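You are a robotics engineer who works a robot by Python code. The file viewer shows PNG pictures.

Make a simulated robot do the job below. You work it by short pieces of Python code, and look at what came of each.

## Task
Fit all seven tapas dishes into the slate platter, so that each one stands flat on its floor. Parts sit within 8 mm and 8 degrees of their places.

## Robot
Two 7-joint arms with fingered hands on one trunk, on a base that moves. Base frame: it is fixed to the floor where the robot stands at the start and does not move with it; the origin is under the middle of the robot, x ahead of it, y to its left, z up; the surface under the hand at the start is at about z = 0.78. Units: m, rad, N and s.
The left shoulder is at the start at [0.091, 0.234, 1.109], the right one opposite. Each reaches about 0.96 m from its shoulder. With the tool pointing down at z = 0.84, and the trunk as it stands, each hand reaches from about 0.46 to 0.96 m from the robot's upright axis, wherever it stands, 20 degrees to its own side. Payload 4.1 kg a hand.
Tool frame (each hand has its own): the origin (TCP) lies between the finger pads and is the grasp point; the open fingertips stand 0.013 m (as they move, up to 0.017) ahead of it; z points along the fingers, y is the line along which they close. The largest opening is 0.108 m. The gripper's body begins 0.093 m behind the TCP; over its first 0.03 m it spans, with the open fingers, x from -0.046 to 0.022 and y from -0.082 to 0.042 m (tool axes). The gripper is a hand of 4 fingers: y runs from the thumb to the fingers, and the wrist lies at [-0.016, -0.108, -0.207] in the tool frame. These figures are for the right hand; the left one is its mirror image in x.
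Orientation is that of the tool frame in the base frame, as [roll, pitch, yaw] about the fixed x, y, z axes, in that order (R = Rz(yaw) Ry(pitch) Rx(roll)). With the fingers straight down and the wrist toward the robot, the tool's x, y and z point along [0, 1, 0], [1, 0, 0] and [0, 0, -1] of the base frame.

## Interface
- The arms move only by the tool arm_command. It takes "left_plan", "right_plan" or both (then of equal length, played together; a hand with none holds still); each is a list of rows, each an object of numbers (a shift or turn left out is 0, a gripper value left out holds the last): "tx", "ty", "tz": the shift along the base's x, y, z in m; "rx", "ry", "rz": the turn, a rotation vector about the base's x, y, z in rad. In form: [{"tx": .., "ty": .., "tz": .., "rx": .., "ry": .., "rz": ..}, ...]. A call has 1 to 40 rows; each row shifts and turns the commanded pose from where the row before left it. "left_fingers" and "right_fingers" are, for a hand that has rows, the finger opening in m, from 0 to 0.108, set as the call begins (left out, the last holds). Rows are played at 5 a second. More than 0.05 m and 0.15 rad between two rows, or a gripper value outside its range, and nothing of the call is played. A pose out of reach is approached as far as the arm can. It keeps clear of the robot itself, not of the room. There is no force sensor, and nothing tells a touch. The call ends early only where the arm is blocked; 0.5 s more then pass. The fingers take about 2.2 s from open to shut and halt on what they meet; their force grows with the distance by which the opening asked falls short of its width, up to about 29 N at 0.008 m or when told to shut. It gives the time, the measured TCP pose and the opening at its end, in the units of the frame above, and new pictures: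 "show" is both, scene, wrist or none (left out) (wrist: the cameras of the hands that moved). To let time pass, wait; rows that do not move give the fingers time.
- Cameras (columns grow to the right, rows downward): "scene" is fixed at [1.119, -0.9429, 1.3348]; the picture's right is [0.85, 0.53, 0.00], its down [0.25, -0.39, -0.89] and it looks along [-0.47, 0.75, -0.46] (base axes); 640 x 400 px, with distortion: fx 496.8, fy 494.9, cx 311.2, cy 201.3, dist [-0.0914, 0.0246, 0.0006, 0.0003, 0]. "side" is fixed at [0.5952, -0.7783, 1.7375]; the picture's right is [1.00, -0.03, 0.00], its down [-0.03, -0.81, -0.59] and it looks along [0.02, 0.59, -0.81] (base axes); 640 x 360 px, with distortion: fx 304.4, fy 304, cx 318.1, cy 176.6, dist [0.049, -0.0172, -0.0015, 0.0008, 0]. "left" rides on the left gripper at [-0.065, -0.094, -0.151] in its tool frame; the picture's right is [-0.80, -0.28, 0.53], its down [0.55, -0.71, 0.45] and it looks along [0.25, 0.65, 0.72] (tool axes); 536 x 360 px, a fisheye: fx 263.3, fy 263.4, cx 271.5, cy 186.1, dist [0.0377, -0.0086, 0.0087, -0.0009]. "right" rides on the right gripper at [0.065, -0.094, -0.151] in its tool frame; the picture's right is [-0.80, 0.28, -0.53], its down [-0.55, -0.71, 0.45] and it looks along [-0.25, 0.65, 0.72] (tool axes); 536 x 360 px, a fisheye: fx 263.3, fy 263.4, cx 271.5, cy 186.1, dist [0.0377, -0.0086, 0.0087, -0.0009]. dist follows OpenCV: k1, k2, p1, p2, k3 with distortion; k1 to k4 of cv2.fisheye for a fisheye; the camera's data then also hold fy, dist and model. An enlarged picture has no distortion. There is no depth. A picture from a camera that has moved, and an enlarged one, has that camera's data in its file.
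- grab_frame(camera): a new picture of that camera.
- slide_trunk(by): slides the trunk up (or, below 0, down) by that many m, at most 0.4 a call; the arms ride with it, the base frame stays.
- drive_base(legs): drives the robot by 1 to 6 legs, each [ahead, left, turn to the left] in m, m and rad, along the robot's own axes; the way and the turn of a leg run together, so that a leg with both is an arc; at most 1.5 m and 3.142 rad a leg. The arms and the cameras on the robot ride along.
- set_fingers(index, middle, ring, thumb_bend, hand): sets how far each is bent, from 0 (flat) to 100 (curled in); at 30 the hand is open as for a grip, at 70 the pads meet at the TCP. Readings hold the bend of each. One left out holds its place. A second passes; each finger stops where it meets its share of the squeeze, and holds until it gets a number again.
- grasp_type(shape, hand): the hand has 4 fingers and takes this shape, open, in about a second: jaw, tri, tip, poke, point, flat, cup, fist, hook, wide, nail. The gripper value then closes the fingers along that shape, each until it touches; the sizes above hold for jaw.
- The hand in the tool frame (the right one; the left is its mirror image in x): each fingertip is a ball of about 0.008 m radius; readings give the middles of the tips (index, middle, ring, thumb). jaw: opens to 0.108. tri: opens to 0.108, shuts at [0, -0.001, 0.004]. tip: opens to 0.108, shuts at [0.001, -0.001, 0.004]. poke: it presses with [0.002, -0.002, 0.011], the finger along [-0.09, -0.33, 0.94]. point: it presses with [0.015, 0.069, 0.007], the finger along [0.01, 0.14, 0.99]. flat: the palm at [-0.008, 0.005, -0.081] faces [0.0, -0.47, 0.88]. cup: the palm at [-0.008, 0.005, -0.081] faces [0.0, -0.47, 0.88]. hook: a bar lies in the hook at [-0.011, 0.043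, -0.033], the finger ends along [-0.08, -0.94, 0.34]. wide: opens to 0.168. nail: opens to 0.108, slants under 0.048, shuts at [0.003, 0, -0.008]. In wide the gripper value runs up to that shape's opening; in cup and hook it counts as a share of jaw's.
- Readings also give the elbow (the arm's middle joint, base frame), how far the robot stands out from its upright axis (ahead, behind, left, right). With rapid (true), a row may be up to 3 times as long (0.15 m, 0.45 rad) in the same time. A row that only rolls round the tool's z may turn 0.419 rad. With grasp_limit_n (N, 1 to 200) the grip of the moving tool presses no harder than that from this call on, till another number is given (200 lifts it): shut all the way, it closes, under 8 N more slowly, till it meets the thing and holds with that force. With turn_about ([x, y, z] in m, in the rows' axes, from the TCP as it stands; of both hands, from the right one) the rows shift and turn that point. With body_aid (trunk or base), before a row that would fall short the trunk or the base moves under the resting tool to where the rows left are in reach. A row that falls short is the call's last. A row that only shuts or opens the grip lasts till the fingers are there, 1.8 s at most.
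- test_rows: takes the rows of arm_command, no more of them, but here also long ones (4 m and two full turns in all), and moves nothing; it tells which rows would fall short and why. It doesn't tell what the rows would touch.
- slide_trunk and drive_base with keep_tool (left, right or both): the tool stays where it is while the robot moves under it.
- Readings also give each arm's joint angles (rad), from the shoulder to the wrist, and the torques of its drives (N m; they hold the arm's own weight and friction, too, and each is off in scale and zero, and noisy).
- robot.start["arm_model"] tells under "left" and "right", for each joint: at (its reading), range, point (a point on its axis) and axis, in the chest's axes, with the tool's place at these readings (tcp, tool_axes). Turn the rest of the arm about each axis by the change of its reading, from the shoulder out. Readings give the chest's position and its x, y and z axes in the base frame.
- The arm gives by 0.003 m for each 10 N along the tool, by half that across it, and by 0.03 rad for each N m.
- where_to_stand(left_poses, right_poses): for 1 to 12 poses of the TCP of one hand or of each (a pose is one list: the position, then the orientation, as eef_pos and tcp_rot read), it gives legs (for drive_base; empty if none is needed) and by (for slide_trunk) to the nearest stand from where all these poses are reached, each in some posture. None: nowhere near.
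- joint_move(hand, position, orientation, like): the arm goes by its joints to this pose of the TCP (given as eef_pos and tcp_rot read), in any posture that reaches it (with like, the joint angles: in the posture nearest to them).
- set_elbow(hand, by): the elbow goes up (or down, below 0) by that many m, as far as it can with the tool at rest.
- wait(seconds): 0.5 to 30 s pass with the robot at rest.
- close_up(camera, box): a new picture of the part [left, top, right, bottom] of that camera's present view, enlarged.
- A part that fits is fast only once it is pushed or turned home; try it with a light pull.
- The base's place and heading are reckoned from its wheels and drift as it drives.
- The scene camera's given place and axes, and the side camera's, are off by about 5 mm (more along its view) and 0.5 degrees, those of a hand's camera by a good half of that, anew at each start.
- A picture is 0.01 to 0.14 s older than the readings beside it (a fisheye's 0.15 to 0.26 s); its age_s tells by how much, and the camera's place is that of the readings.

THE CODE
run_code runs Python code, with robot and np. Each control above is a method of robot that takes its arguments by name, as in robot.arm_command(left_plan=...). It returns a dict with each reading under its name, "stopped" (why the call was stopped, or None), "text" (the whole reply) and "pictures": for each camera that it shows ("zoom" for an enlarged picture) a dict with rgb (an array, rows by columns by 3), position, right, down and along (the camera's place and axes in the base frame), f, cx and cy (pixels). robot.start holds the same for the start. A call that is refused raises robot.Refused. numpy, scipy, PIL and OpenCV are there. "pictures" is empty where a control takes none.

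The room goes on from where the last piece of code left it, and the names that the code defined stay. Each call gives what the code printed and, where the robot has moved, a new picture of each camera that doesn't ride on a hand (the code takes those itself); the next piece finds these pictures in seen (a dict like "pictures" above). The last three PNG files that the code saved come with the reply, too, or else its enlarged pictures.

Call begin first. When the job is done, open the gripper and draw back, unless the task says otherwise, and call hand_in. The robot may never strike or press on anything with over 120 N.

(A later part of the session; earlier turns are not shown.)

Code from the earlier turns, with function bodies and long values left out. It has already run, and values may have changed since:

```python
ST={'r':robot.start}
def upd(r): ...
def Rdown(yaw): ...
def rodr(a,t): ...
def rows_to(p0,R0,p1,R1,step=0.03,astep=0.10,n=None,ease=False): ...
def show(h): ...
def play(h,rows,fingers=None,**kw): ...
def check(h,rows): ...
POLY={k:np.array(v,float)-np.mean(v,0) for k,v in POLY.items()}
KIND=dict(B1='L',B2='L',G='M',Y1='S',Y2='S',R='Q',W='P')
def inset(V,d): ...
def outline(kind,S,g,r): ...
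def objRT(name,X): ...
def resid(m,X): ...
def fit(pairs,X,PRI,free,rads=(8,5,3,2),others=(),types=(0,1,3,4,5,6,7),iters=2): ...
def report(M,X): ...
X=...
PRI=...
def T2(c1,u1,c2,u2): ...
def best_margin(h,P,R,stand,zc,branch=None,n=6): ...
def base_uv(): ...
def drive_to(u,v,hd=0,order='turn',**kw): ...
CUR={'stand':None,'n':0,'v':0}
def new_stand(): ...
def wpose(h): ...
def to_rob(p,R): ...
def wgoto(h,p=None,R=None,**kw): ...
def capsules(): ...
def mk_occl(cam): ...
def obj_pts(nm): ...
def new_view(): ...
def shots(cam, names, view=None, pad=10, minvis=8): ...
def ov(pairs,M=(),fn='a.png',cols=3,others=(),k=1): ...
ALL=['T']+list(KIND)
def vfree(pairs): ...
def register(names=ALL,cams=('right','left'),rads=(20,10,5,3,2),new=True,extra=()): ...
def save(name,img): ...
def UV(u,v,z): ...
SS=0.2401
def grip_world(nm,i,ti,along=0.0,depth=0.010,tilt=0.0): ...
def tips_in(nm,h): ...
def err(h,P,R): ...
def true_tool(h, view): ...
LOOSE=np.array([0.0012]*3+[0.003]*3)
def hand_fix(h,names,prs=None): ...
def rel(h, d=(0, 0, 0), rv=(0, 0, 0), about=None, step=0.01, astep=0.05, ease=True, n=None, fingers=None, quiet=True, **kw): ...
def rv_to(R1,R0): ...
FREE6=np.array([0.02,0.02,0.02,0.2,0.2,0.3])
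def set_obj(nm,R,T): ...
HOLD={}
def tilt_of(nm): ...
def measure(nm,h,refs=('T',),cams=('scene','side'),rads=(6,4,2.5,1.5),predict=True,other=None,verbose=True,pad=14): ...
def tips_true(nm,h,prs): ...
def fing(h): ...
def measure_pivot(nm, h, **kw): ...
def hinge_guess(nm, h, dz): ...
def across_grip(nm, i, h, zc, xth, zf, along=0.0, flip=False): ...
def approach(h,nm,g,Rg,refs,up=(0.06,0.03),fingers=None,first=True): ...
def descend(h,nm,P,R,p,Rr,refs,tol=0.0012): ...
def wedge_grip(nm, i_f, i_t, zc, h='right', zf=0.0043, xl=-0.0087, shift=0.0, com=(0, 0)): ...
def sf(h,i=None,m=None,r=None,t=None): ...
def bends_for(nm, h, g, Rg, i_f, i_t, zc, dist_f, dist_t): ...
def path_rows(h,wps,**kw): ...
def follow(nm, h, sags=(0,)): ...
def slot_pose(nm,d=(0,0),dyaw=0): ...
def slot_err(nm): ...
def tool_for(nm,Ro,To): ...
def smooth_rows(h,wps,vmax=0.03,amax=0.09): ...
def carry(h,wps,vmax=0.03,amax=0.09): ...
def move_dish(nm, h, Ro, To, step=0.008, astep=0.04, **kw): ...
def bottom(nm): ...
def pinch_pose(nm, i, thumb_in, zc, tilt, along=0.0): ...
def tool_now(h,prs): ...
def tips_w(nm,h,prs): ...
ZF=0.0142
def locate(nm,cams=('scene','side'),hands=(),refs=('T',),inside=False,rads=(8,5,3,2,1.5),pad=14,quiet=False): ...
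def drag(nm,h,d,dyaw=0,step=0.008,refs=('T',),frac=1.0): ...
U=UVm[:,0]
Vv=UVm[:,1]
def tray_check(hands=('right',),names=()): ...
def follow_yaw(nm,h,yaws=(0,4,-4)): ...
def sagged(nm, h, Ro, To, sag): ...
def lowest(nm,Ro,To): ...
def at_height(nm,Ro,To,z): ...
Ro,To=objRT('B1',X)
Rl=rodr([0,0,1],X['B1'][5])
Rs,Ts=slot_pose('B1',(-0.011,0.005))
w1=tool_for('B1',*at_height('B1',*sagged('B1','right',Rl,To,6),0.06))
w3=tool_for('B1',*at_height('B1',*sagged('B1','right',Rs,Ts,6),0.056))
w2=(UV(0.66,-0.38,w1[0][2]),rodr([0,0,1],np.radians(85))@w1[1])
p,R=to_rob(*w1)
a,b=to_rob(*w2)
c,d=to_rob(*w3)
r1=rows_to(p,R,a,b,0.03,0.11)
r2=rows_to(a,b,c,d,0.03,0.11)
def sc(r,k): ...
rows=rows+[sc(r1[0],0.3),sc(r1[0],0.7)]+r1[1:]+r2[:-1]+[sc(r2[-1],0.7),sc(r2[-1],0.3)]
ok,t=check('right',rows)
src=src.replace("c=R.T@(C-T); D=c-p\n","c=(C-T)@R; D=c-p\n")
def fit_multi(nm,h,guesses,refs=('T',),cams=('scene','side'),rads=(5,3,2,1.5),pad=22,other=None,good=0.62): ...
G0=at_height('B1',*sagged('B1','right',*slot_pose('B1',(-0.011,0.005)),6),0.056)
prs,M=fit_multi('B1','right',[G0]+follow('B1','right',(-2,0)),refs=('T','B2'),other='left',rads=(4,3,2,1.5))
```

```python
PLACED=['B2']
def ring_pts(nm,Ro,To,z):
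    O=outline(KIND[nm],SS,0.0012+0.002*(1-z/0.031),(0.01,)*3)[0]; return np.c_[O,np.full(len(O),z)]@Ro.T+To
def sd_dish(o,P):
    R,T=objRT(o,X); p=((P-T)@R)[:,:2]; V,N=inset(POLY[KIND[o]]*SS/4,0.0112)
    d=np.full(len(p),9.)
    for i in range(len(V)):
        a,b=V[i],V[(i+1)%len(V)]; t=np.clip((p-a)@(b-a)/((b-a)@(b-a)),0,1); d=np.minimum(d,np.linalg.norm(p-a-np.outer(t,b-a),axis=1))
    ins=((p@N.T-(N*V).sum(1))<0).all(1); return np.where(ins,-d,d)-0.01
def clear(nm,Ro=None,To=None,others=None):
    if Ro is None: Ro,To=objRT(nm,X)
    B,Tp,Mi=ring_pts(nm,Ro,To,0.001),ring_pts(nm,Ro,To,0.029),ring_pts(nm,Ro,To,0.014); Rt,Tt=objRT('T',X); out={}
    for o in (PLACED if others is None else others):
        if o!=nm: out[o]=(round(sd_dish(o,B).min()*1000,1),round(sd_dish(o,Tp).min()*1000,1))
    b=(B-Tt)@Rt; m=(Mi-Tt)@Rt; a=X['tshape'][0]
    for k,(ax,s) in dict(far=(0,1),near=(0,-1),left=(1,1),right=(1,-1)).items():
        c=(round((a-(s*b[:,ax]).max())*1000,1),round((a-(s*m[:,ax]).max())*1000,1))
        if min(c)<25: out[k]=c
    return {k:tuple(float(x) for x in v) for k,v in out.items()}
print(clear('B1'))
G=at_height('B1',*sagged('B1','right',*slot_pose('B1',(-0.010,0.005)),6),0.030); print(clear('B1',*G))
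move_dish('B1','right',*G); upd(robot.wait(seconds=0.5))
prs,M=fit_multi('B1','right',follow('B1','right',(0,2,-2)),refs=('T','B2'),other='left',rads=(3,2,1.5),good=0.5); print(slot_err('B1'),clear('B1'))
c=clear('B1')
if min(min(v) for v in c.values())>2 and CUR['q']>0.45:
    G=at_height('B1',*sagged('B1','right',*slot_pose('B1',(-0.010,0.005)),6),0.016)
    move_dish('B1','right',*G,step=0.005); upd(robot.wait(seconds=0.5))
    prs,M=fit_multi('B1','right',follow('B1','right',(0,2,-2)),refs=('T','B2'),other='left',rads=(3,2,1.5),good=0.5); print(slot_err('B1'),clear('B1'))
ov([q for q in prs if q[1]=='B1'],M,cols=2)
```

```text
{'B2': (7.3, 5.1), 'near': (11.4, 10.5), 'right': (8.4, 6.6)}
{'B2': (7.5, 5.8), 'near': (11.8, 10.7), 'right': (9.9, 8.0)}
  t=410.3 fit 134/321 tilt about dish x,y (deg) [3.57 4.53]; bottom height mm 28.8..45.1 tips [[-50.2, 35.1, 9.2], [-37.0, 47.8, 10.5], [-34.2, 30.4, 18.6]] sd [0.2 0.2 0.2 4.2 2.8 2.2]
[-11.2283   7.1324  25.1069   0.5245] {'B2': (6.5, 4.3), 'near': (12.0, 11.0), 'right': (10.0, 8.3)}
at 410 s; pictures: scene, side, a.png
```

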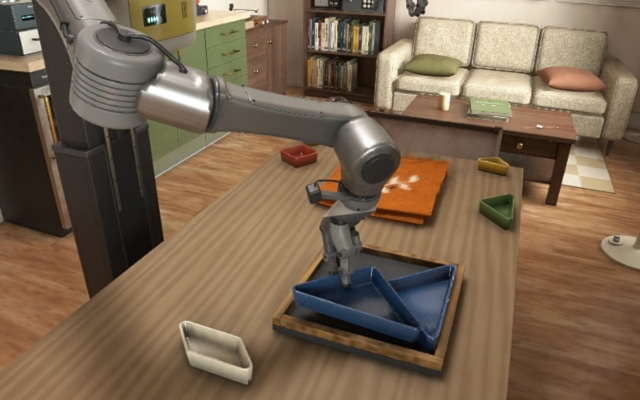

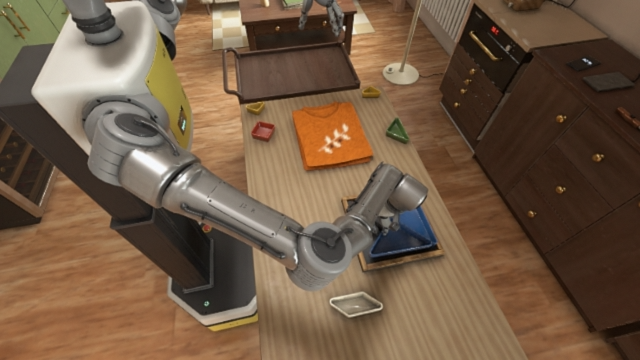

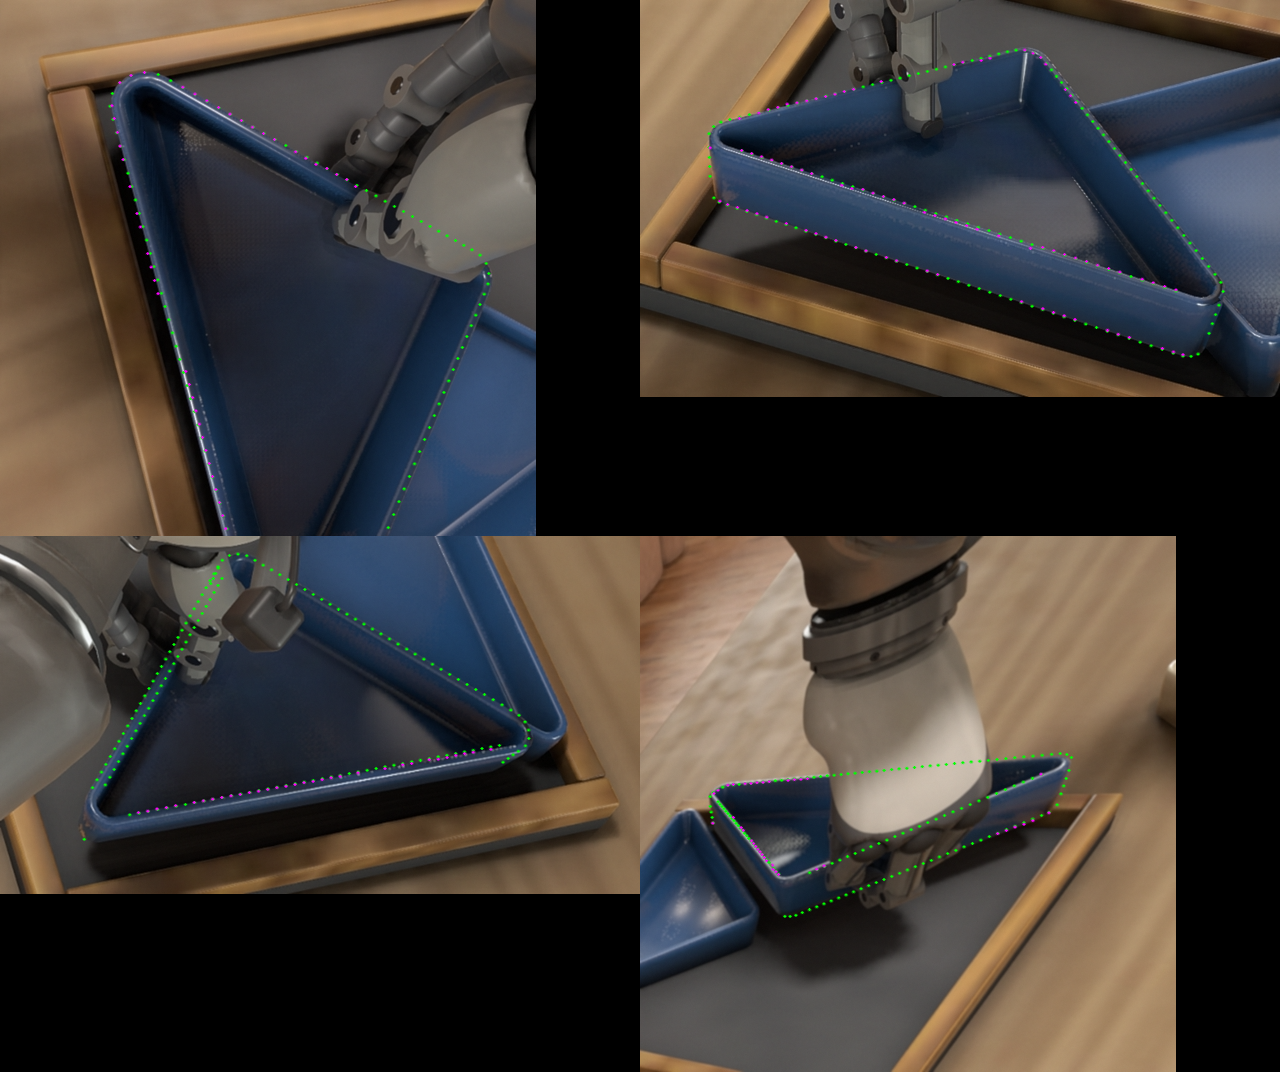

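```python
def pinch_height(nm,h):
    # height over the table of the dish's bottom under the pinch
    p,R=wpose(h); Ro,To=objRT(nm,X); q=(p-To)@Ro; q[2]=0; return (Ro@q+To)[2]-X['zt'][0]
print(pinch_height('B1','right'))
rel('right',U*0.0005-Vv*0.002+np.array([0,0,-0.014]),step=0.005); upd(robot.wait(seconds=0.5))
prs,M=fit_multi('B1','right',follow('B1','right',(0,-1.5)),refs=('T','B2'),other='left',rads=(3,2,1.5),good=0.5); print(slot_err('B1'),clear('B1'))
ph=pinch_height('B1','right')-ZF; print(ph)
rel('right',[0,0,-(ph-0.001)],step=0.004); upd(robot.wait(seconds=0.5))
Rl=rodr([0,0,1],X['B1'][5]); Tl=np.r_[X['B1'][:2],X['zt'][0]+ZF]
prs,M=fit_multi('B1','right',[(Rl,Tl),(Rl,Tl+[0.001,-0.002,0.001])],refs=('T','B2'),other='left',rads=(4,3,2,1.5),good=0.5); print(slot_err('B1'),clear('B1'))
ov([q for q in prs if q[1]=='B1'],M,cols=2)
```

```text
0.04425108346232187
  t=412.1 fit 136/304 tilt about dish x,y (deg) [3.   4.33]; bottom height mm 15.8..31.3 tips [[-49.8, 35.3, 10.4], [-36.6, 48.0, 11.9], [-33.8, 30.6, 19.9]] sd [0.2 0.2 0.2 4.4 2.8 2.2]
[-11.0931   5.474   11.4539   0.556 ] {'B2': (7.5, 5.2), 'near': (12.1, 11.1), 'right': (8.3, 6.8)}
0.015838180496611776
  t=414.3 fit 154/279 tilt about dish x,y (deg) [0.8  0.76]; bottom height mm 11.8..14.7 tips [[-50.0, 34.0, 12.0], [-37.2, 47.5, 13.4], [-33.4, 29.2, 20.2]] sd [0.2 0.2 0.2 3.7 2.9 2. ]
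[-11.0435   4.3222  -0.0194  -0.2015] {'B2': (9.3, 7.5), 'near': (11.5, 9.6), 'right': (7.9, 6.8)}
at 414 s; pictures: scene, side, a.png
```

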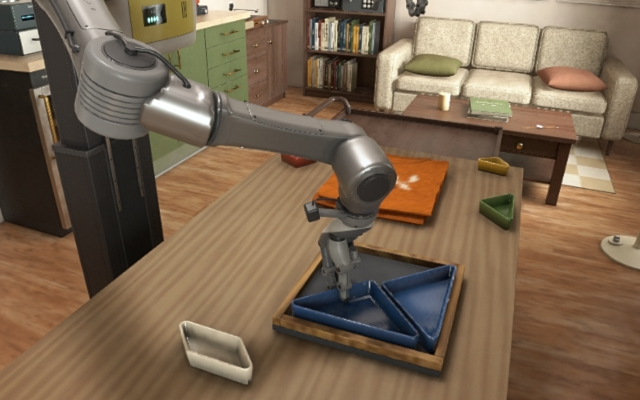

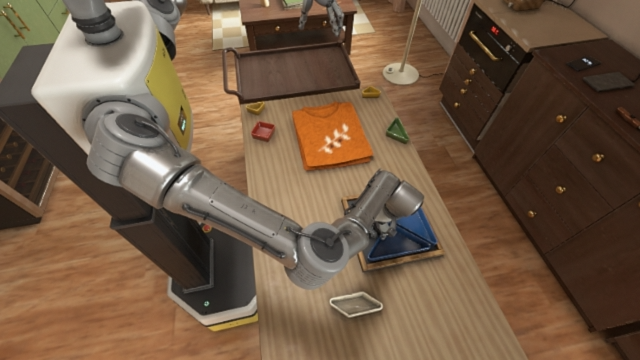

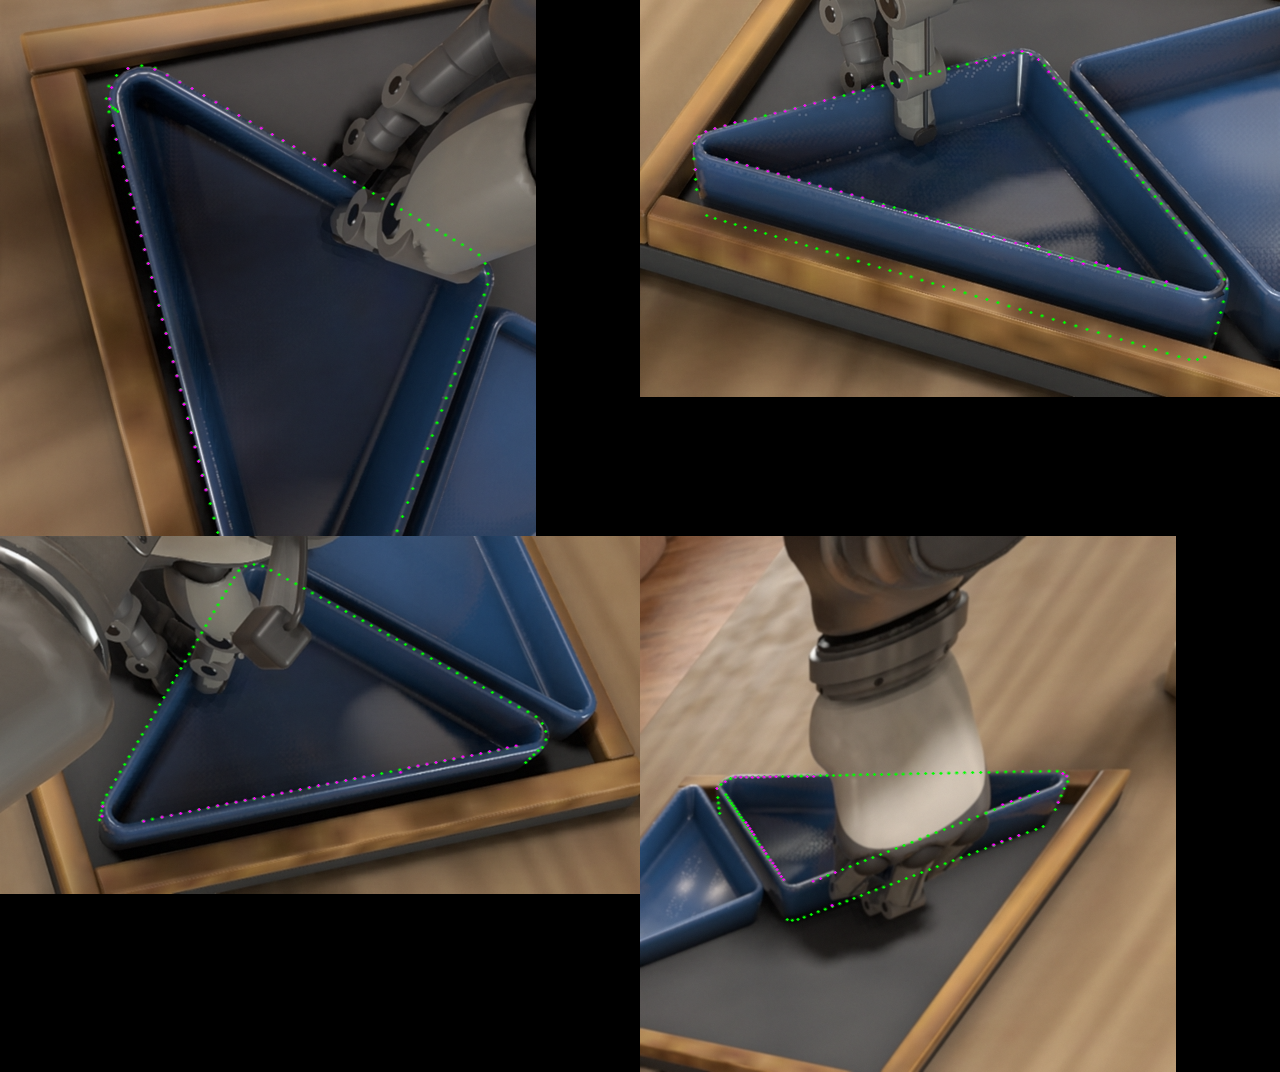

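```python
prs,M=locate('B1',hands=['right','left'],refs=('T','B2'),inside=True,rads=(3,2,1.5))
prs,M=drag('B1','right',(0.0008,-0.0018),refs=('T','B2'),step=0.003); print(clear('B1'))
ov([q for q in prs if q[1]=='B1'],M,cols=2)
```

```text
B1 z 13.9 [('scene', 'B1', '52/81', 0.18), ('side', 'B1', '29/51', 0.19), ('right', 'B1', '45/58', 0.13), ('right', 'T', '18/22', 0.16), ('right', 'B2', '65/80', 0.1), ('left', 'B1', '26/87', 0.53), ('left', 'T', '98/179', 0.1), ('left', 'B2', '84/126', 0.11)] slot [-10.9623   3.9816   0.2179  -0.0816]
  B1 z 14.2 [('scene', 'B1', '65/76', 0.12), ('side', 'B1', '42/54', 0.04), ('right', 'B1', '45/57', 0.04), ('right', 'T', '19/25', 0.09), ('right', 'B2', '72/84', 0.27)] slot [ 1.0668 -2.2319  0.5733 -0.8492]
{'B2': (4.9, 3.0), 'far': (21.9, 19.9), 'near': (23.3, 21.2), 'right': (0.4, -0.5)}
at 416 s; pictures: scene, side, a.png
```

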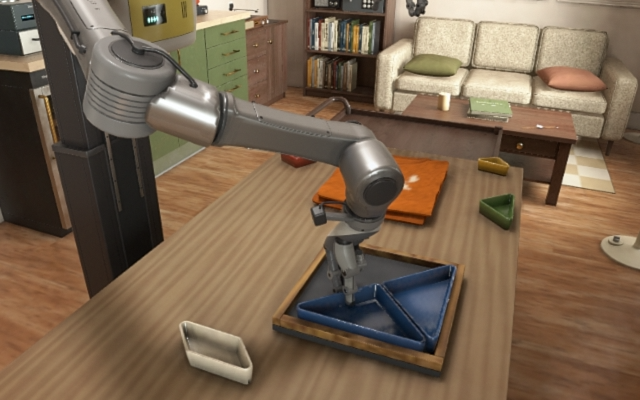

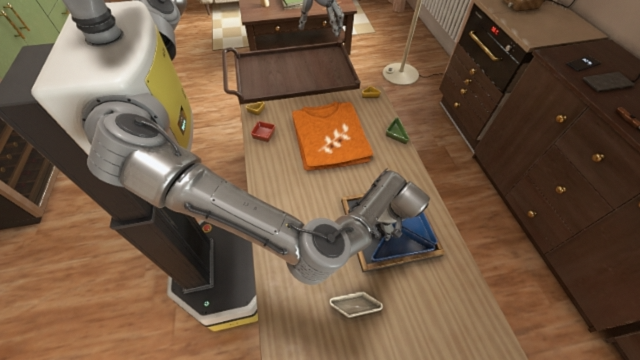

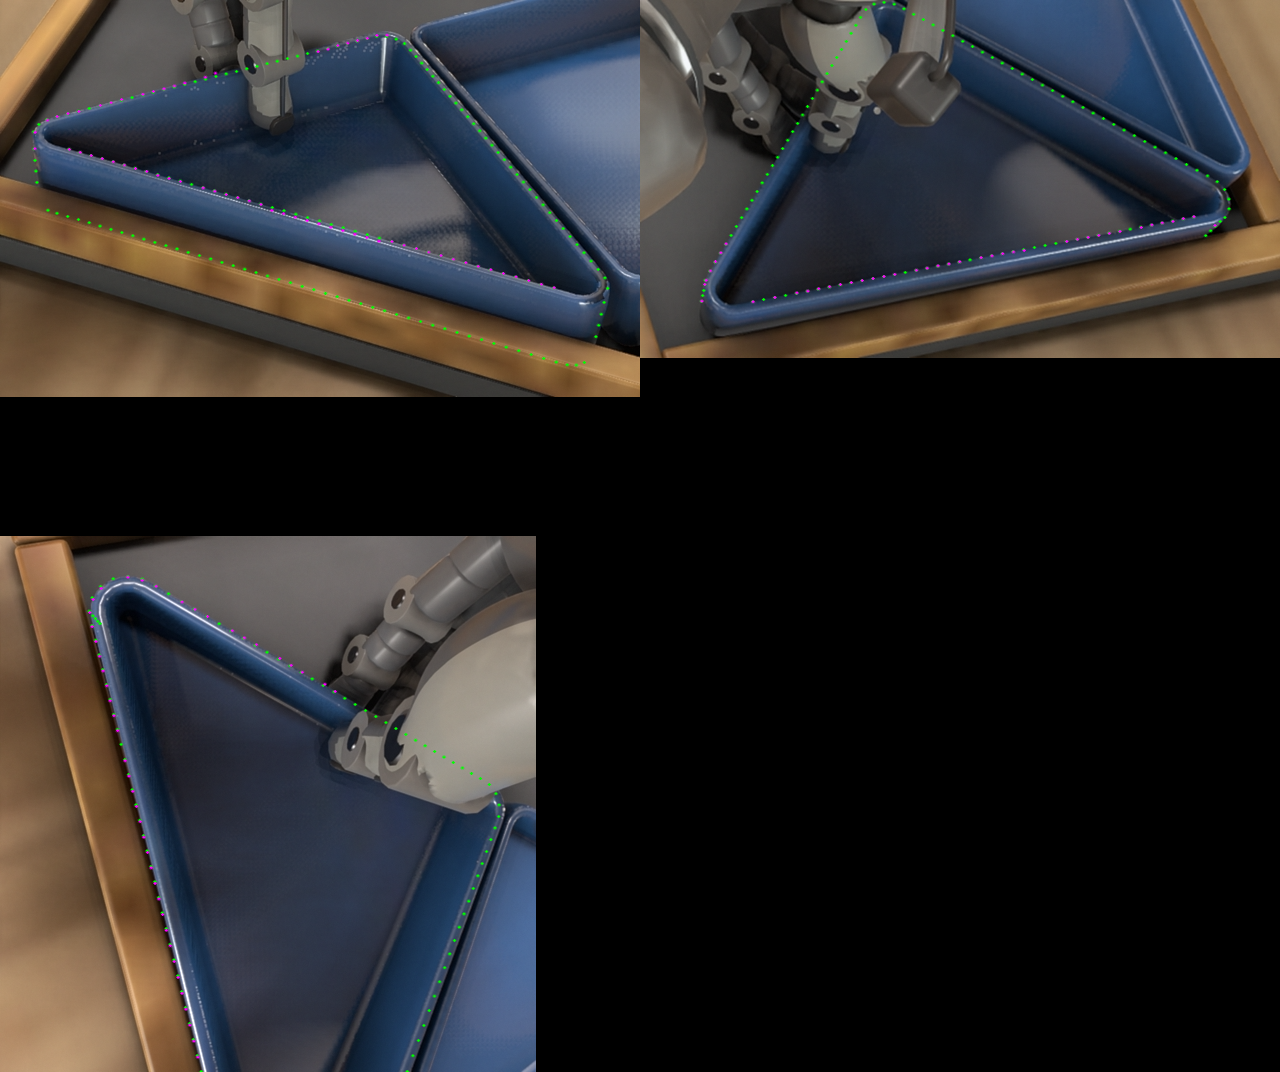

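```python
play('right',[{}]*2,fingers=0.016); upd(robot.wait(seconds=0.5))
rel('right',[0,0,0.07],step=0.01)
wgoto('right',UV(0.70,-0.56,0.97),Rdown(60))
PLACED=['B2','B1']
prs,M=tray_check(('right','left'),['B2','B1'])
print(clear('B1'),clear('B2'))
ov([q for q in prs if q[1]!='T'],M,cols=4)
```

```text
right pos [ 0.7862 -0.4377  0.9721] yaw 59.60 zaxis [ 0.002  -0.0005 -1.    ] open 0.0166 q [ 0.7   1.36 -0.99  1.95  1.46 -0.67 -0.18] elb [0.4755, -0.7339, 1.2772] t 424.2
platter moved mm,mrad [ 0.1939  0.0385 -3.804 ]
  B2 [ 1.8473 -1.8385  0.1872 -0.0365] [('scene', '95/156', 0.32), ('side', '63/78', 0.22), ('right', '44/51', 0.16), ('left', '105/120', 0.13)]
  B1 [ 2.2325 -1.5271  0.4344 -0.6718] [('scene', '72/81', 0.1), ('side', '6/9', 0.4), ('right', '38/43', 0.04), ('left', '64/150', 0.33)]
{'B2': (3.4, 1.6), 'far': (20.7, 18.7), 'near': (24.5, 22.5), 'right': (1.3, 0.5)} {'B1': (3.4, 1.6), 'far': (2.0, 1.1), 'left': (24.5, 22.5), 'right': (20.8, 18.7)}
at 424 s; pictures: scene, side, a.png
```

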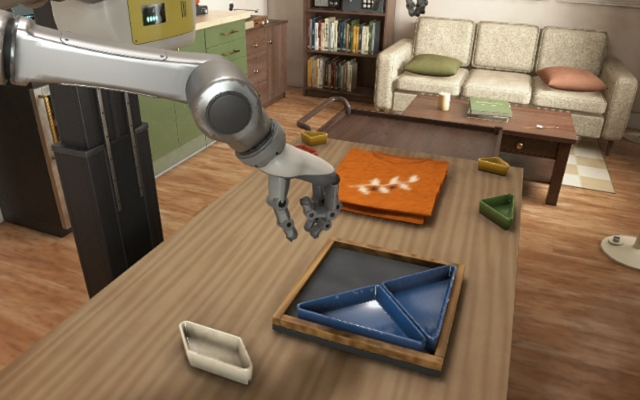

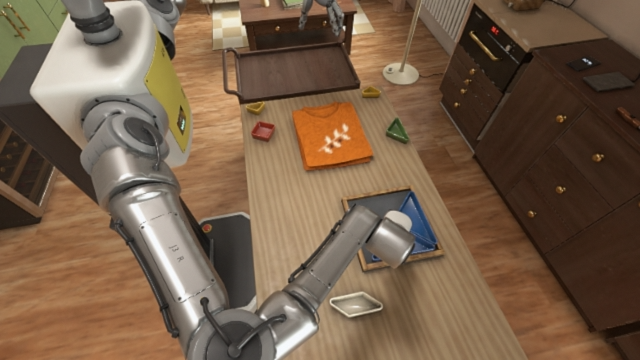

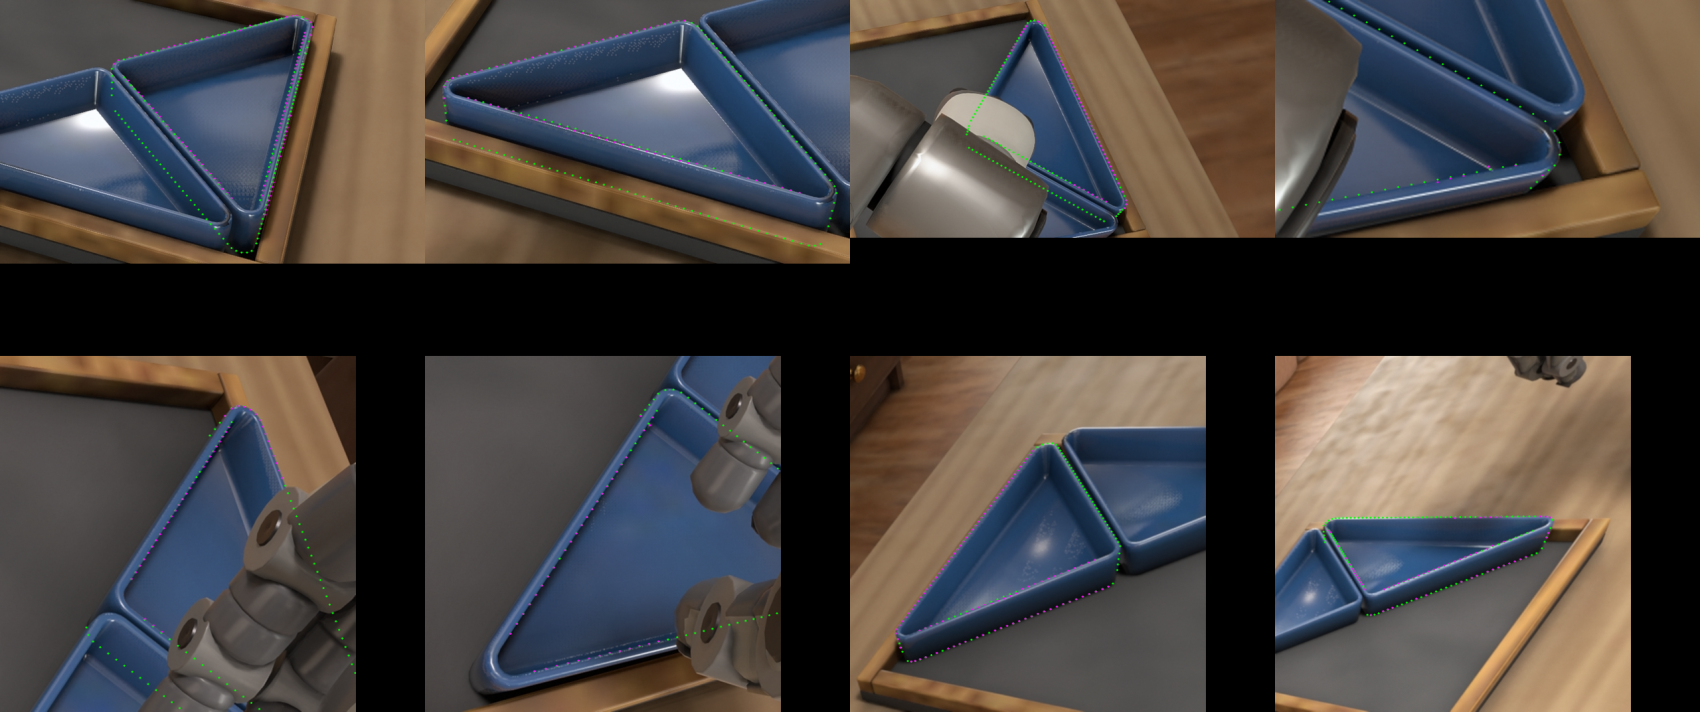

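```python
def pick(h,nm,wall,refs,zc=0.0165,tilt=15,along=0.0,force=10,opening=0.020,thumb_in=True,up=(0.07,0.032),first=True):
    g,Rg=pinch_pose(nm,wall,thumb_in,zc,tilt,along)
    out=approach(h,nm,g,Rg,list(refs),fingers=opening,up=up,first=first)
    if out is None: return None
    P,R,p,Rr,prs,M=out; prs,M=descend(h,nm,P+[0,0,0.0007],R,p,Rr,list(refs),tol=0.0018); show(h)
    return prs,M
def close_lift(h,nm,refs,force=10,cams=('scene','side'),nmax=4,other=None):
    play(h,[{}]*2,fingers=0.0,grasp_limit_n=force); upd(robot.wait(seconds=1.2)); fing(h)
    prs,M=fit_multi(nm,h,[objRT(nm,X)],refs=refs,cams=cams,good=0.5,other=other)
    for k in range(nmax):
        rel(h,[0,0,0.007],step=0.0035,ease=False); upd(robot.wait(seconds=0.5))
        prs,M=fit_multi(nm,h,follow(nm,h,(2,5,0)),refs=refs,cams=cams,good=0.55,other=other)
        t=tips_true(nm,h,prs)
        if t[3,2]>28 or CUR['q']<0.3 or bottom(nm)[0]>0.003: break
    fing(h); return prs,M
prs,M=locate('W',hands=['right'],rads=(4,2.5,1.5))
out=pick('right','W',2,('T','B1'))
if out:
    prs,M=close_lift('right','W',('T','B1'),force=10)
    upd(robot.wait(seconds=3)); prs,M=fit_multi('W','right',follow('W','right',(0,2)),refs=('T','B1'))
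    ov([q for q in prs if q[1]=='W'],M,cols=3)
```

```text
W z 0.2 [('scene', 'W', '102/114', 0.08), ('side', 'W', '27/29', 0.07), ('right', 'T', '53/69', 0.14)] slot (array([ 0.6042, -0.6689]), np.float64(0.17779741089831091))
right pos [ 0.7041 -0.5313  0.8706] yaw 99.86 zaxis [ 0.0448 -0.2459 -0.9683] open 0.0197 q [ 0.63  1.34 -1.07  1.84  1.67 -0.95 -1.09] elb [0.4639, -0.7366, 1.261] t 427.3
  hand fix mm [ 1.0318 -0.7645 -1.0387] deg [-0.0151 -0.0824  0.0016] [('W', 71, 0.04), ('T', 26, 0.3)]
  hand fix mm [ 0.7062 -0.2528  3.1833] deg [-0.0096 -0.1598  0.1622] [('W', 68, 0.05), ('T', 26, 0.15)]
  left to go [  0.688    1.2379 -35.2879] [ 0.1934 -0.1406 -0.4435]
  hand fix mm [ 0.5921 -0.3488  2.419 ] deg [ 0.0798 -0.1188  0.0006] [('W', 68, 0.04), ('T', 36, 0.1)]
  off [ 0.3653 -0.1147 -1.0769] [ 0.1175 -0.0688 -0.4058]
  tips [[-9.5, 42.9, 10.9], [9.1, 44.2, 11.0], [26.8, 35.3, 79.9], [1.3, 8.8, 20.7]]
right pos [ 0.7049 -0.5336  0.797 ] yaw 99.60 zaxis [ 0.0431 -0.255  -0.966 ] open 0.0198 q [ 0.6   1.23 -1.14  1.7   1.62 -0.87 -1.15] elb [0.4744, -0.7188, 1.2139] t 430.4
  open 0.0021 d_idx 15.4 d_mid 16.3 [[0.0092, 0.0061, 0.004], [-0.009, 0.007, 0.0041], [0.0009, -0.0093, 0.0032]] [70.0, 70.0, 100.0, 69.0]
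  t=433.1 fit 162/180 tilt about dish x,y (deg) [-0.16  0.19]; bottom height mm 0.3..0.7 tips [[-8.9, 31.6, 10.5], [9.3, 32.5, 10.2], [-0.5, 17.0, 15.2]] sd [0.3 0.4 0.4 7.7 4.  2.1]
  t=434.5 fit 157/199 tilt about dish x,y (deg) [2.15 1.19]; bottom height mm 3.6..8.3 tips [[-8.8, 32.4, 11.1], [10.0, 34.3, 11.4], [-0.2, 17.4, 16.9]] sd [0.4 0.4 0.5 8.1 4.3 2. ]
  open 0.0027 d_idx 16.1 d_mid 17.7 [[0.0092, 0.0061, 0.004], [-0.0097, 0.0077, 0.0036], [0.0007, -0.01, 0.0031]] [70.0, 70.0, 100.0, 69.0]
  t=437.5 fit 154/196 tilt about dish x,y (deg) [3.15 1.34]; bottom height mm 2.4..8.3 tips [[-8.6, 32.7, 11.1], [10.3, 34.5, 11.4], [-0.0, 17.7, 17.1]] sd [0.4 0.4 0.5 9.8 4.6 2.1]
at 438 s; pictures: scene, side, a.png
```

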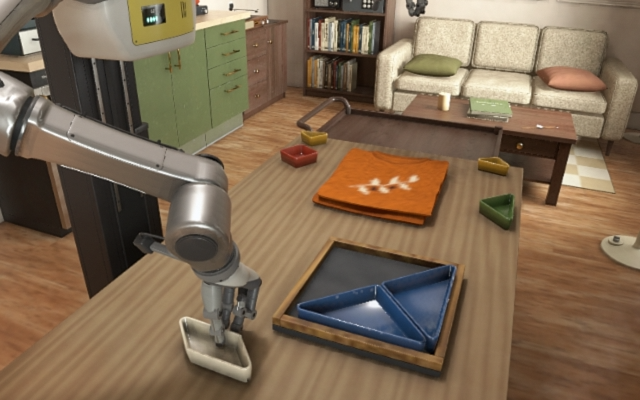

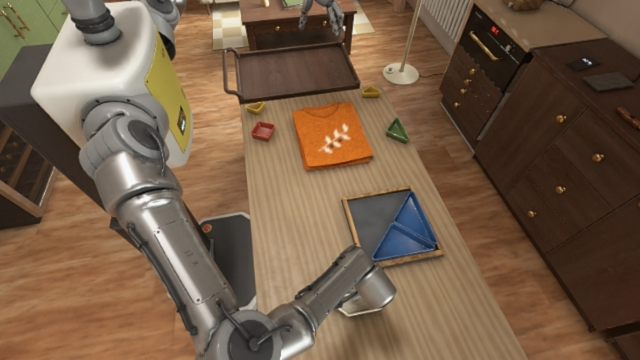

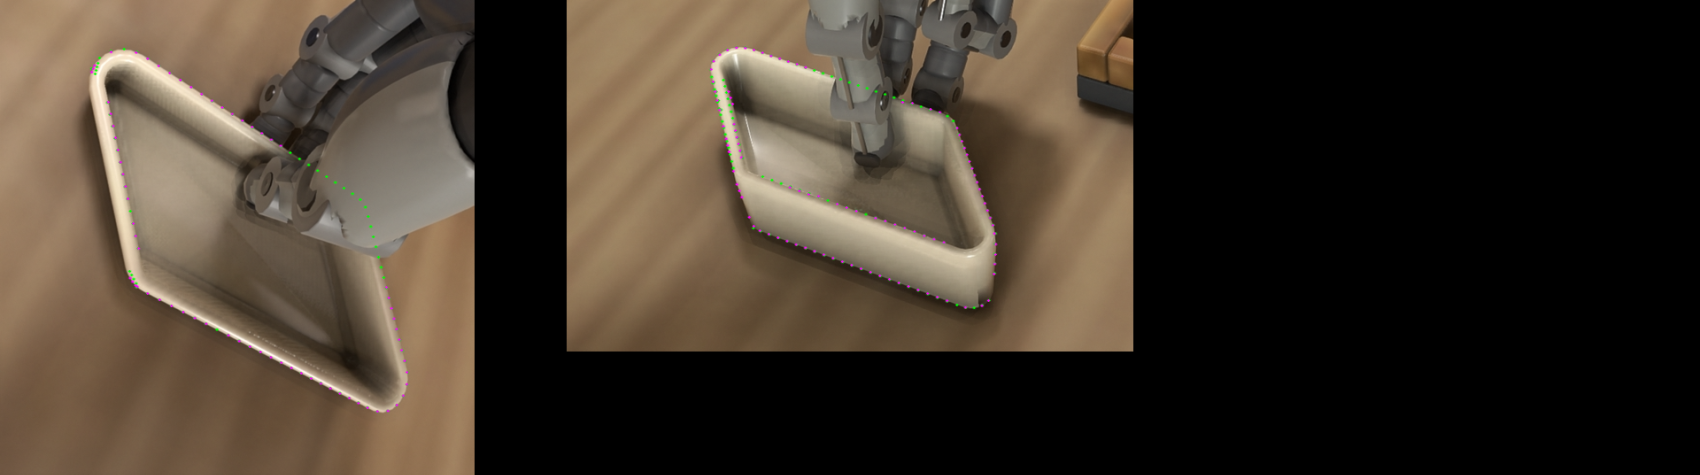

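```python
def carry_dish(h,nm,Rs,Ts,z=0.058,sag=2,via=None,vmax=0.028,amax=0.10,zc=None):
    Ro,To=objRT(nm,X); Rl=rodr([0,0,1],X[nm][5])
    w1=tool_for(nm,*at_height(nm,*sagged(nm,h,Rl,To,sag),zc or z)); w3=tool_for(nm,*at_height(nm,*sagged(nm,h,Rs,Ts,sag),z))
    rows=smooth_rows(h,[w1],0.018,0.05); pts=[to_rob(*w1)]
    for v in (via or []): pts.append(to_rob(np.r_[v[0][:2],w1[0][2]],rodr([0,0,1],np.radians(v[1]))@w1[1]))
    pts.append(to_rob(*w3)); r=[]
    for a,b in zip(pts[:-1],pts[1:]): r+=rows_to(a[0],a[1],b[0],b[1],vmax,amax)
    rows+=([sc(r[0],0.3),sc(r[0],0.7)]+r[1:-1]+[sc(r[-1],0.7),sc(r[-1],0.3)]) if len(r)>1 else r
    if len(rows)>40: print('too many rows',len(rows)); return False
    ok,t=check(h,rows)
    if not ok: print('NOT MOVED',t); return False
    play(h,rows); upd(robot.wait(seconds=0.5)); show(h); return True
Rs,Ts=slot_pose('W',(0.005,0.05))
if carry_dish('right','W',Rs,Ts):
    prs,M=fit_multi('W','right',follow('W','right',(0,2,-2)),refs=('T','B1','B2'),other='left'); print(slot_err('W'),clear('W'))
    G=at_height('W',*sagged('W','right',Rs,Ts,2),0.018)
    if CUR['q']>0.5 and np.abs(slot_err('W')[:2]-[5,50]).max()<5:
        move_dish('W','right',*G); upd(robot.wait(seconds=0.5))
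        prs,M=fit_multi('W','right',follow('W','right',(0,2,-2)),refs=('T','B1','B2'),other='left'); print(slot_err('W'),clear('W'))
    ov([q for q in prs if q[1]=='W'],M,cols=2)
```

```text
right pos [ 0.793  -0.2948  0.8588] yaw 9.90 zaxis [-0.2748 -0.0744 -0.9586] open 0.0025 q [ 0.69  0.74 -1.    1.73  0.65 -1.32  1.04] elb [0.5387, -0.584, 1.1157] t 443.1
  t=443.1 fit 207/272 tilt about dish x,y (deg) [ 0.44 -1.76]; bottom height mm 58.7..62.8 tips [[-8.3, 33.0, 12.7], [9.8, 33.4, 12.6], [-0.5, 17.7, 18.5]] sd [0.2 0.2 0.2 3.4 7.2 1.8]
[ 4.1643 50.5009 47.1615  1.4792] {'B2': (66.1, 64.5), 'B1': (38.0, 36.8), 'near': (7.4, 6.5)}
  t=445.7 fit 224/266 tilt about dish x,y (deg) [3.05 2.13]; bottom height mm 14.6..22.3 tips [[-8.0, 31.2, 11.0], [10.1, 31.6, 11.6], [-0.5, 15.9, 17.4]] sd [0.2 0.2 0.2 3.2 7.5 1.7]
[ 5.0042 49.7655  4.8455  0.6106] {'B2': (65.7, 65.4), 'B1': (37.6, 36.0), 'near': (8.6, 7.1)}
at 446 s; pictures: scene, side, a.png
```

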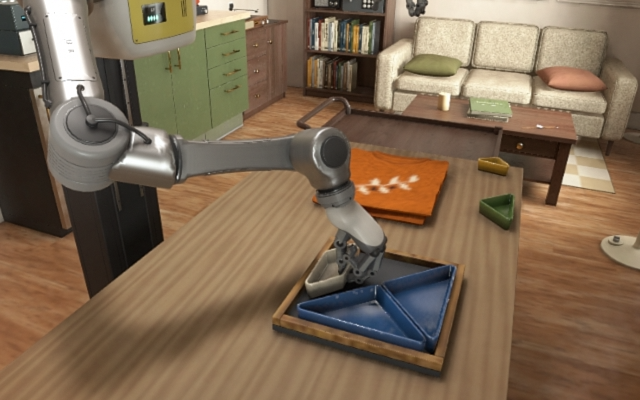

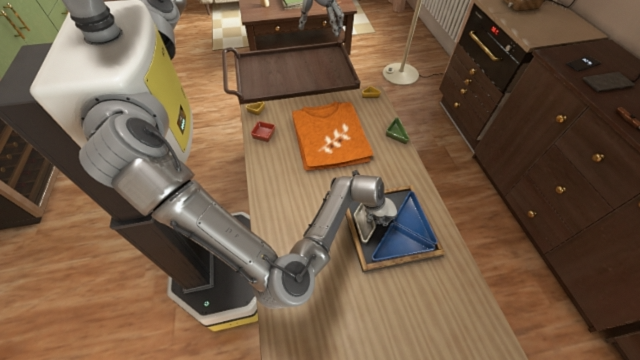

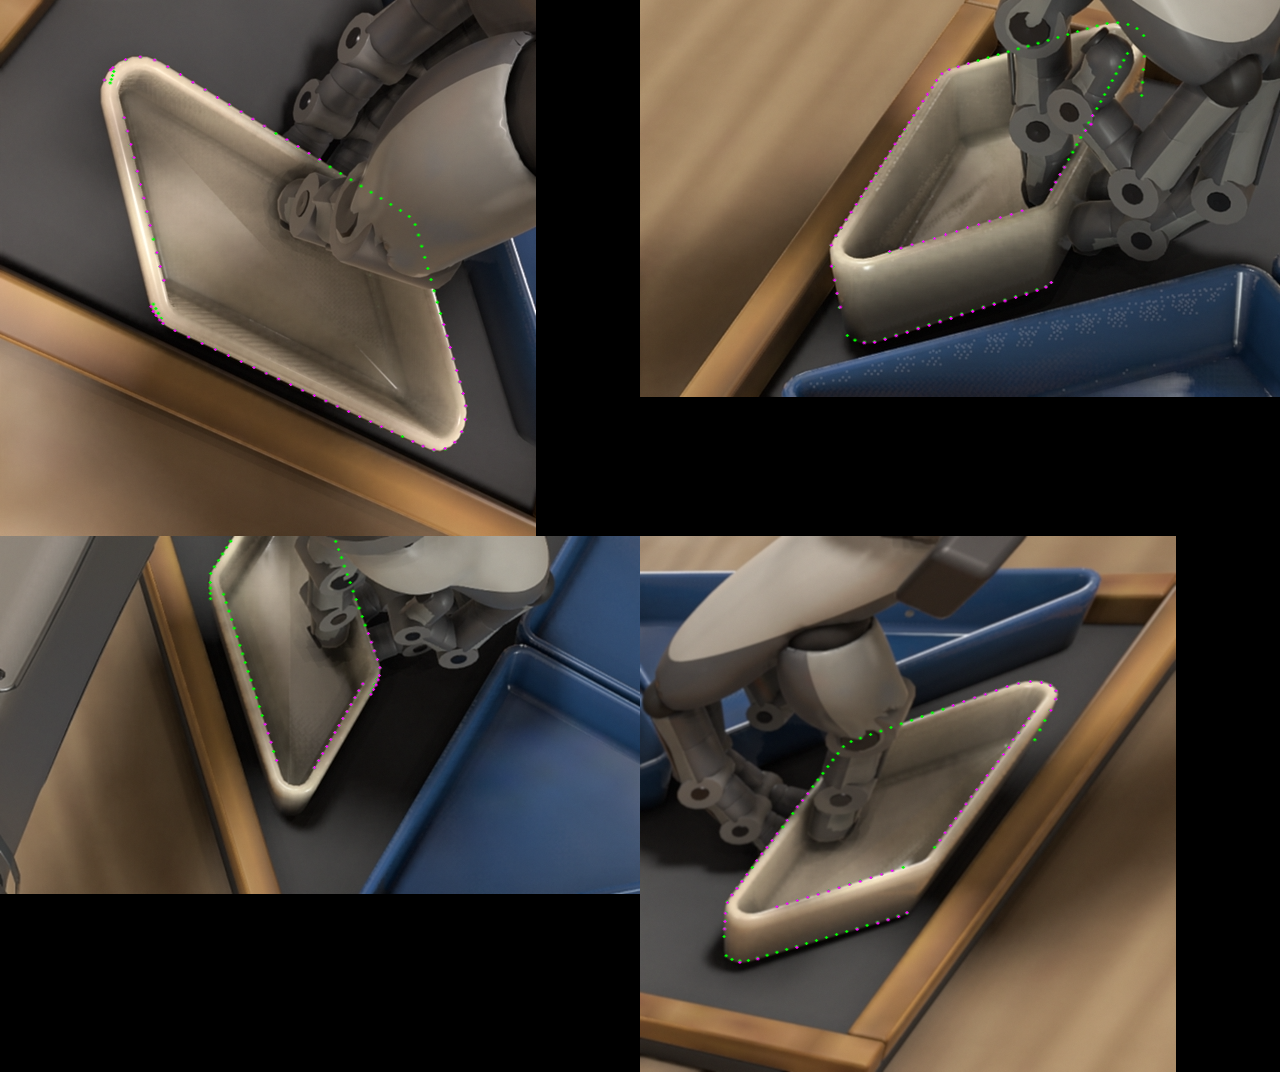

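```python
def set_down(h,nm,refs,inside=True,other=None,extra=0.0003,opening=0.015,cams=('scene','side')):
    z0=ZF if inside else 0; ph=pinch_height(nm,h)-z0; print('  pinch over floor',ph)
    rel(h,[0,0,-(ph+extra)],step=0.003); upd(robot.wait(seconds=0.5))
    Rl=rodr([0,0,1],X[nm][5]); Tl=np.r_[X[nm][:2],X['zt'][0]+z0]
    prs,M=fit_multi(nm,h,[(Rl,Tl)]+follow(nm,h,(0,)),refs=refs,other=other,good=0.5,cams=cams)
    if inside: print('  ',slot_err(nm),clear(nm))
    return prs,M
def release(h,opening=0.015):
    play(h,[{}]*2,fingers=opening); upd(robot.wait(seconds=0.5)); fing(h)
prs,M=set_down('right','W',('T','B1','B2'),other='left')
assert bottom('W')[1]<ZF+0.003
release('right')
rel('right',[0,0,0.035],step=0.008)
prs,M=locate('W',hands=['right','left'],refs=('T','B1','B2'),inside=True,rads=(4,2.5,1.5))
out=pick('right','W',2,('T','B1','B2'),zc=0.021,tilt=-3,along=0.038,opening=0.017,up=(0.035,0.024),first=False)
play('right',[{}]*2,fingers=0.0,grasp_limit_n=7); upd(robot.wait(seconds=1.0)); fing('right')
prs,M=locate('W',hands=['right','left'],refs=('T','B1','B2'),inside=True,rads=(4,2.5,1.5))
prs,M=drag('W','right',(0.001,0.008),refs=('T','B1','B2'),step=0.006); print(clear('W'))
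ov([q for q in prs if q[1]=='W'],M,cols=2)
```

```text
pinch over floor 0.005719397865834964
  t=447.8 fit 205/255 tilt about dish x,y (deg) [0.08 0.05]; bottom height mm 14.0..14.2 tips [[-8.5, 31.5, 11.0], [9.6, 31.8, 11.0], [-0.7, 15.9, 16.3]] sd [0.2 0.2 0.2 3.4 7.9 1.7]
   [ 5.1687 48.8539  0.4651  0.4934] {'B2': (65.5, 63.8), 'B1': (36.9, 35.1), 'near': (8.8, 8.0)}
  open 0.0152 d_idx 29.7 d_mid 30.7 [[0.0091, 0.014, 0.0033], [-0.0092, 0.015, 0.0038], [0.0007, -0.0157, 0.0027]] [65.0, 65.0, 97.0, 64.0]
  W z 14.1 [('scene', 'W', '57/66', 0.12), ('side', 'W', '30/33', 0.14), ('right', 'W', '71/76', 0.07), ('right', 'T', '17/30', 0.16), ('right', 'B1', '28/38', 0.05), ('right', 'B2', '51/78', 0.05), ('left', 'W', '68/97', 0.07), ('left', 'T', '107/180', 0.21), ('left', 'B1', '31/63', 0.33), ('left', 'B2', '82/119', 0.17)] slot [ 5.1138 48.9174  0.4862  0.4388]
  hand fix mm [-1.1103 -0.255  -2.1768] deg [ 0.0996 -0.0507  0.0258] [('W', 71, 0.07), ('T', 13, 0.13), ('B1', 26, 0.04), ('B2', 51, 0.07)]
  hand fix mm [-0.3666  0.1211  0.74  ] deg [-0.2136  0.1859  0.0822] [('W', 57, 0.1), ('T', 38, 0.22), ('B1', 54, 0.07), ('B2', 46, 0.03)]
  left to go [ -0.5717  -0.7048 -27.4466] [0.306  0.0925 0.3835]
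  hand fix mm [-0.5082 -0.6457  1.6001] deg [-0.0815  0.0048  0.0069] [('W', 64, 0.17), ('T', 41, 0.21), ('B1', 34, 0.12), ('B2', 45, 0.03)]
  off [-0.5913 -0.4527  0.4074] [-0.0687 -0.1964  0.1705]
  tips [[-46.9, 41.5, 23.5], [-28.5, 41.5, 22.7], [-11.3, 16.3, 85.5], [-38.3, 10.8, 22.1]]
right pos [ 0.7875 -0.26    0.8181] yaw 10.21 zaxis [ 0.0558  0.009  -0.9984] open 0.0158 q [ 0.51  0.67 -1.06  1.72  0.1  -1.1   1.26] elb [0.487, -0.5812, 1.0588] t 455.9
  open 0.0 d_idx 15.9 d_mid 15.7 [[0.0101, 0.0059, 0.0052], [-0.009, 0.0057, 0.0038], [0.0013, -0.01, 0.0038]] [70.0, 70.0, 100.0, 69.0]
  W z 14.1 [('scene', 'W', '70/75', 0.13), ('side', 'W', '58/63', 0.05), ('right', 'W', '57/82', 0.11), ('right', 'T', '41/51', 0.16), ('right', 'B1', '30/37', 0.06), ('right', 'B2', '45/48', 0.02), ('left', 'W', '34/70', 0.19), ('left', 'T', '70/174', 0.54), ('left', 'B1', '21/43', 0.11), ('left', 'B2', '66/114', 0.04)] slot [ 5.3239 49.1096  0.4313  0.5775]
  W z 14.0 [('scene', 'W', '59/61', 0.08), ('side', 'W', '56/60', 0.07), ('right', 'W', '61/83', 0.06), ('right', 'T', '37/60', 0.21), ('right', 'B1', '16/24', 0.04), ('right', 'B2', '80/82', 0.11)] slot [1.8547 6.599  0.4142 1.4677]
{'B2': (69.5, 67.7), 'B1': (8.2, 6.2), 'near': (5.1, 4.3)}
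at 461 s; pictures: scene, side, a.png
```

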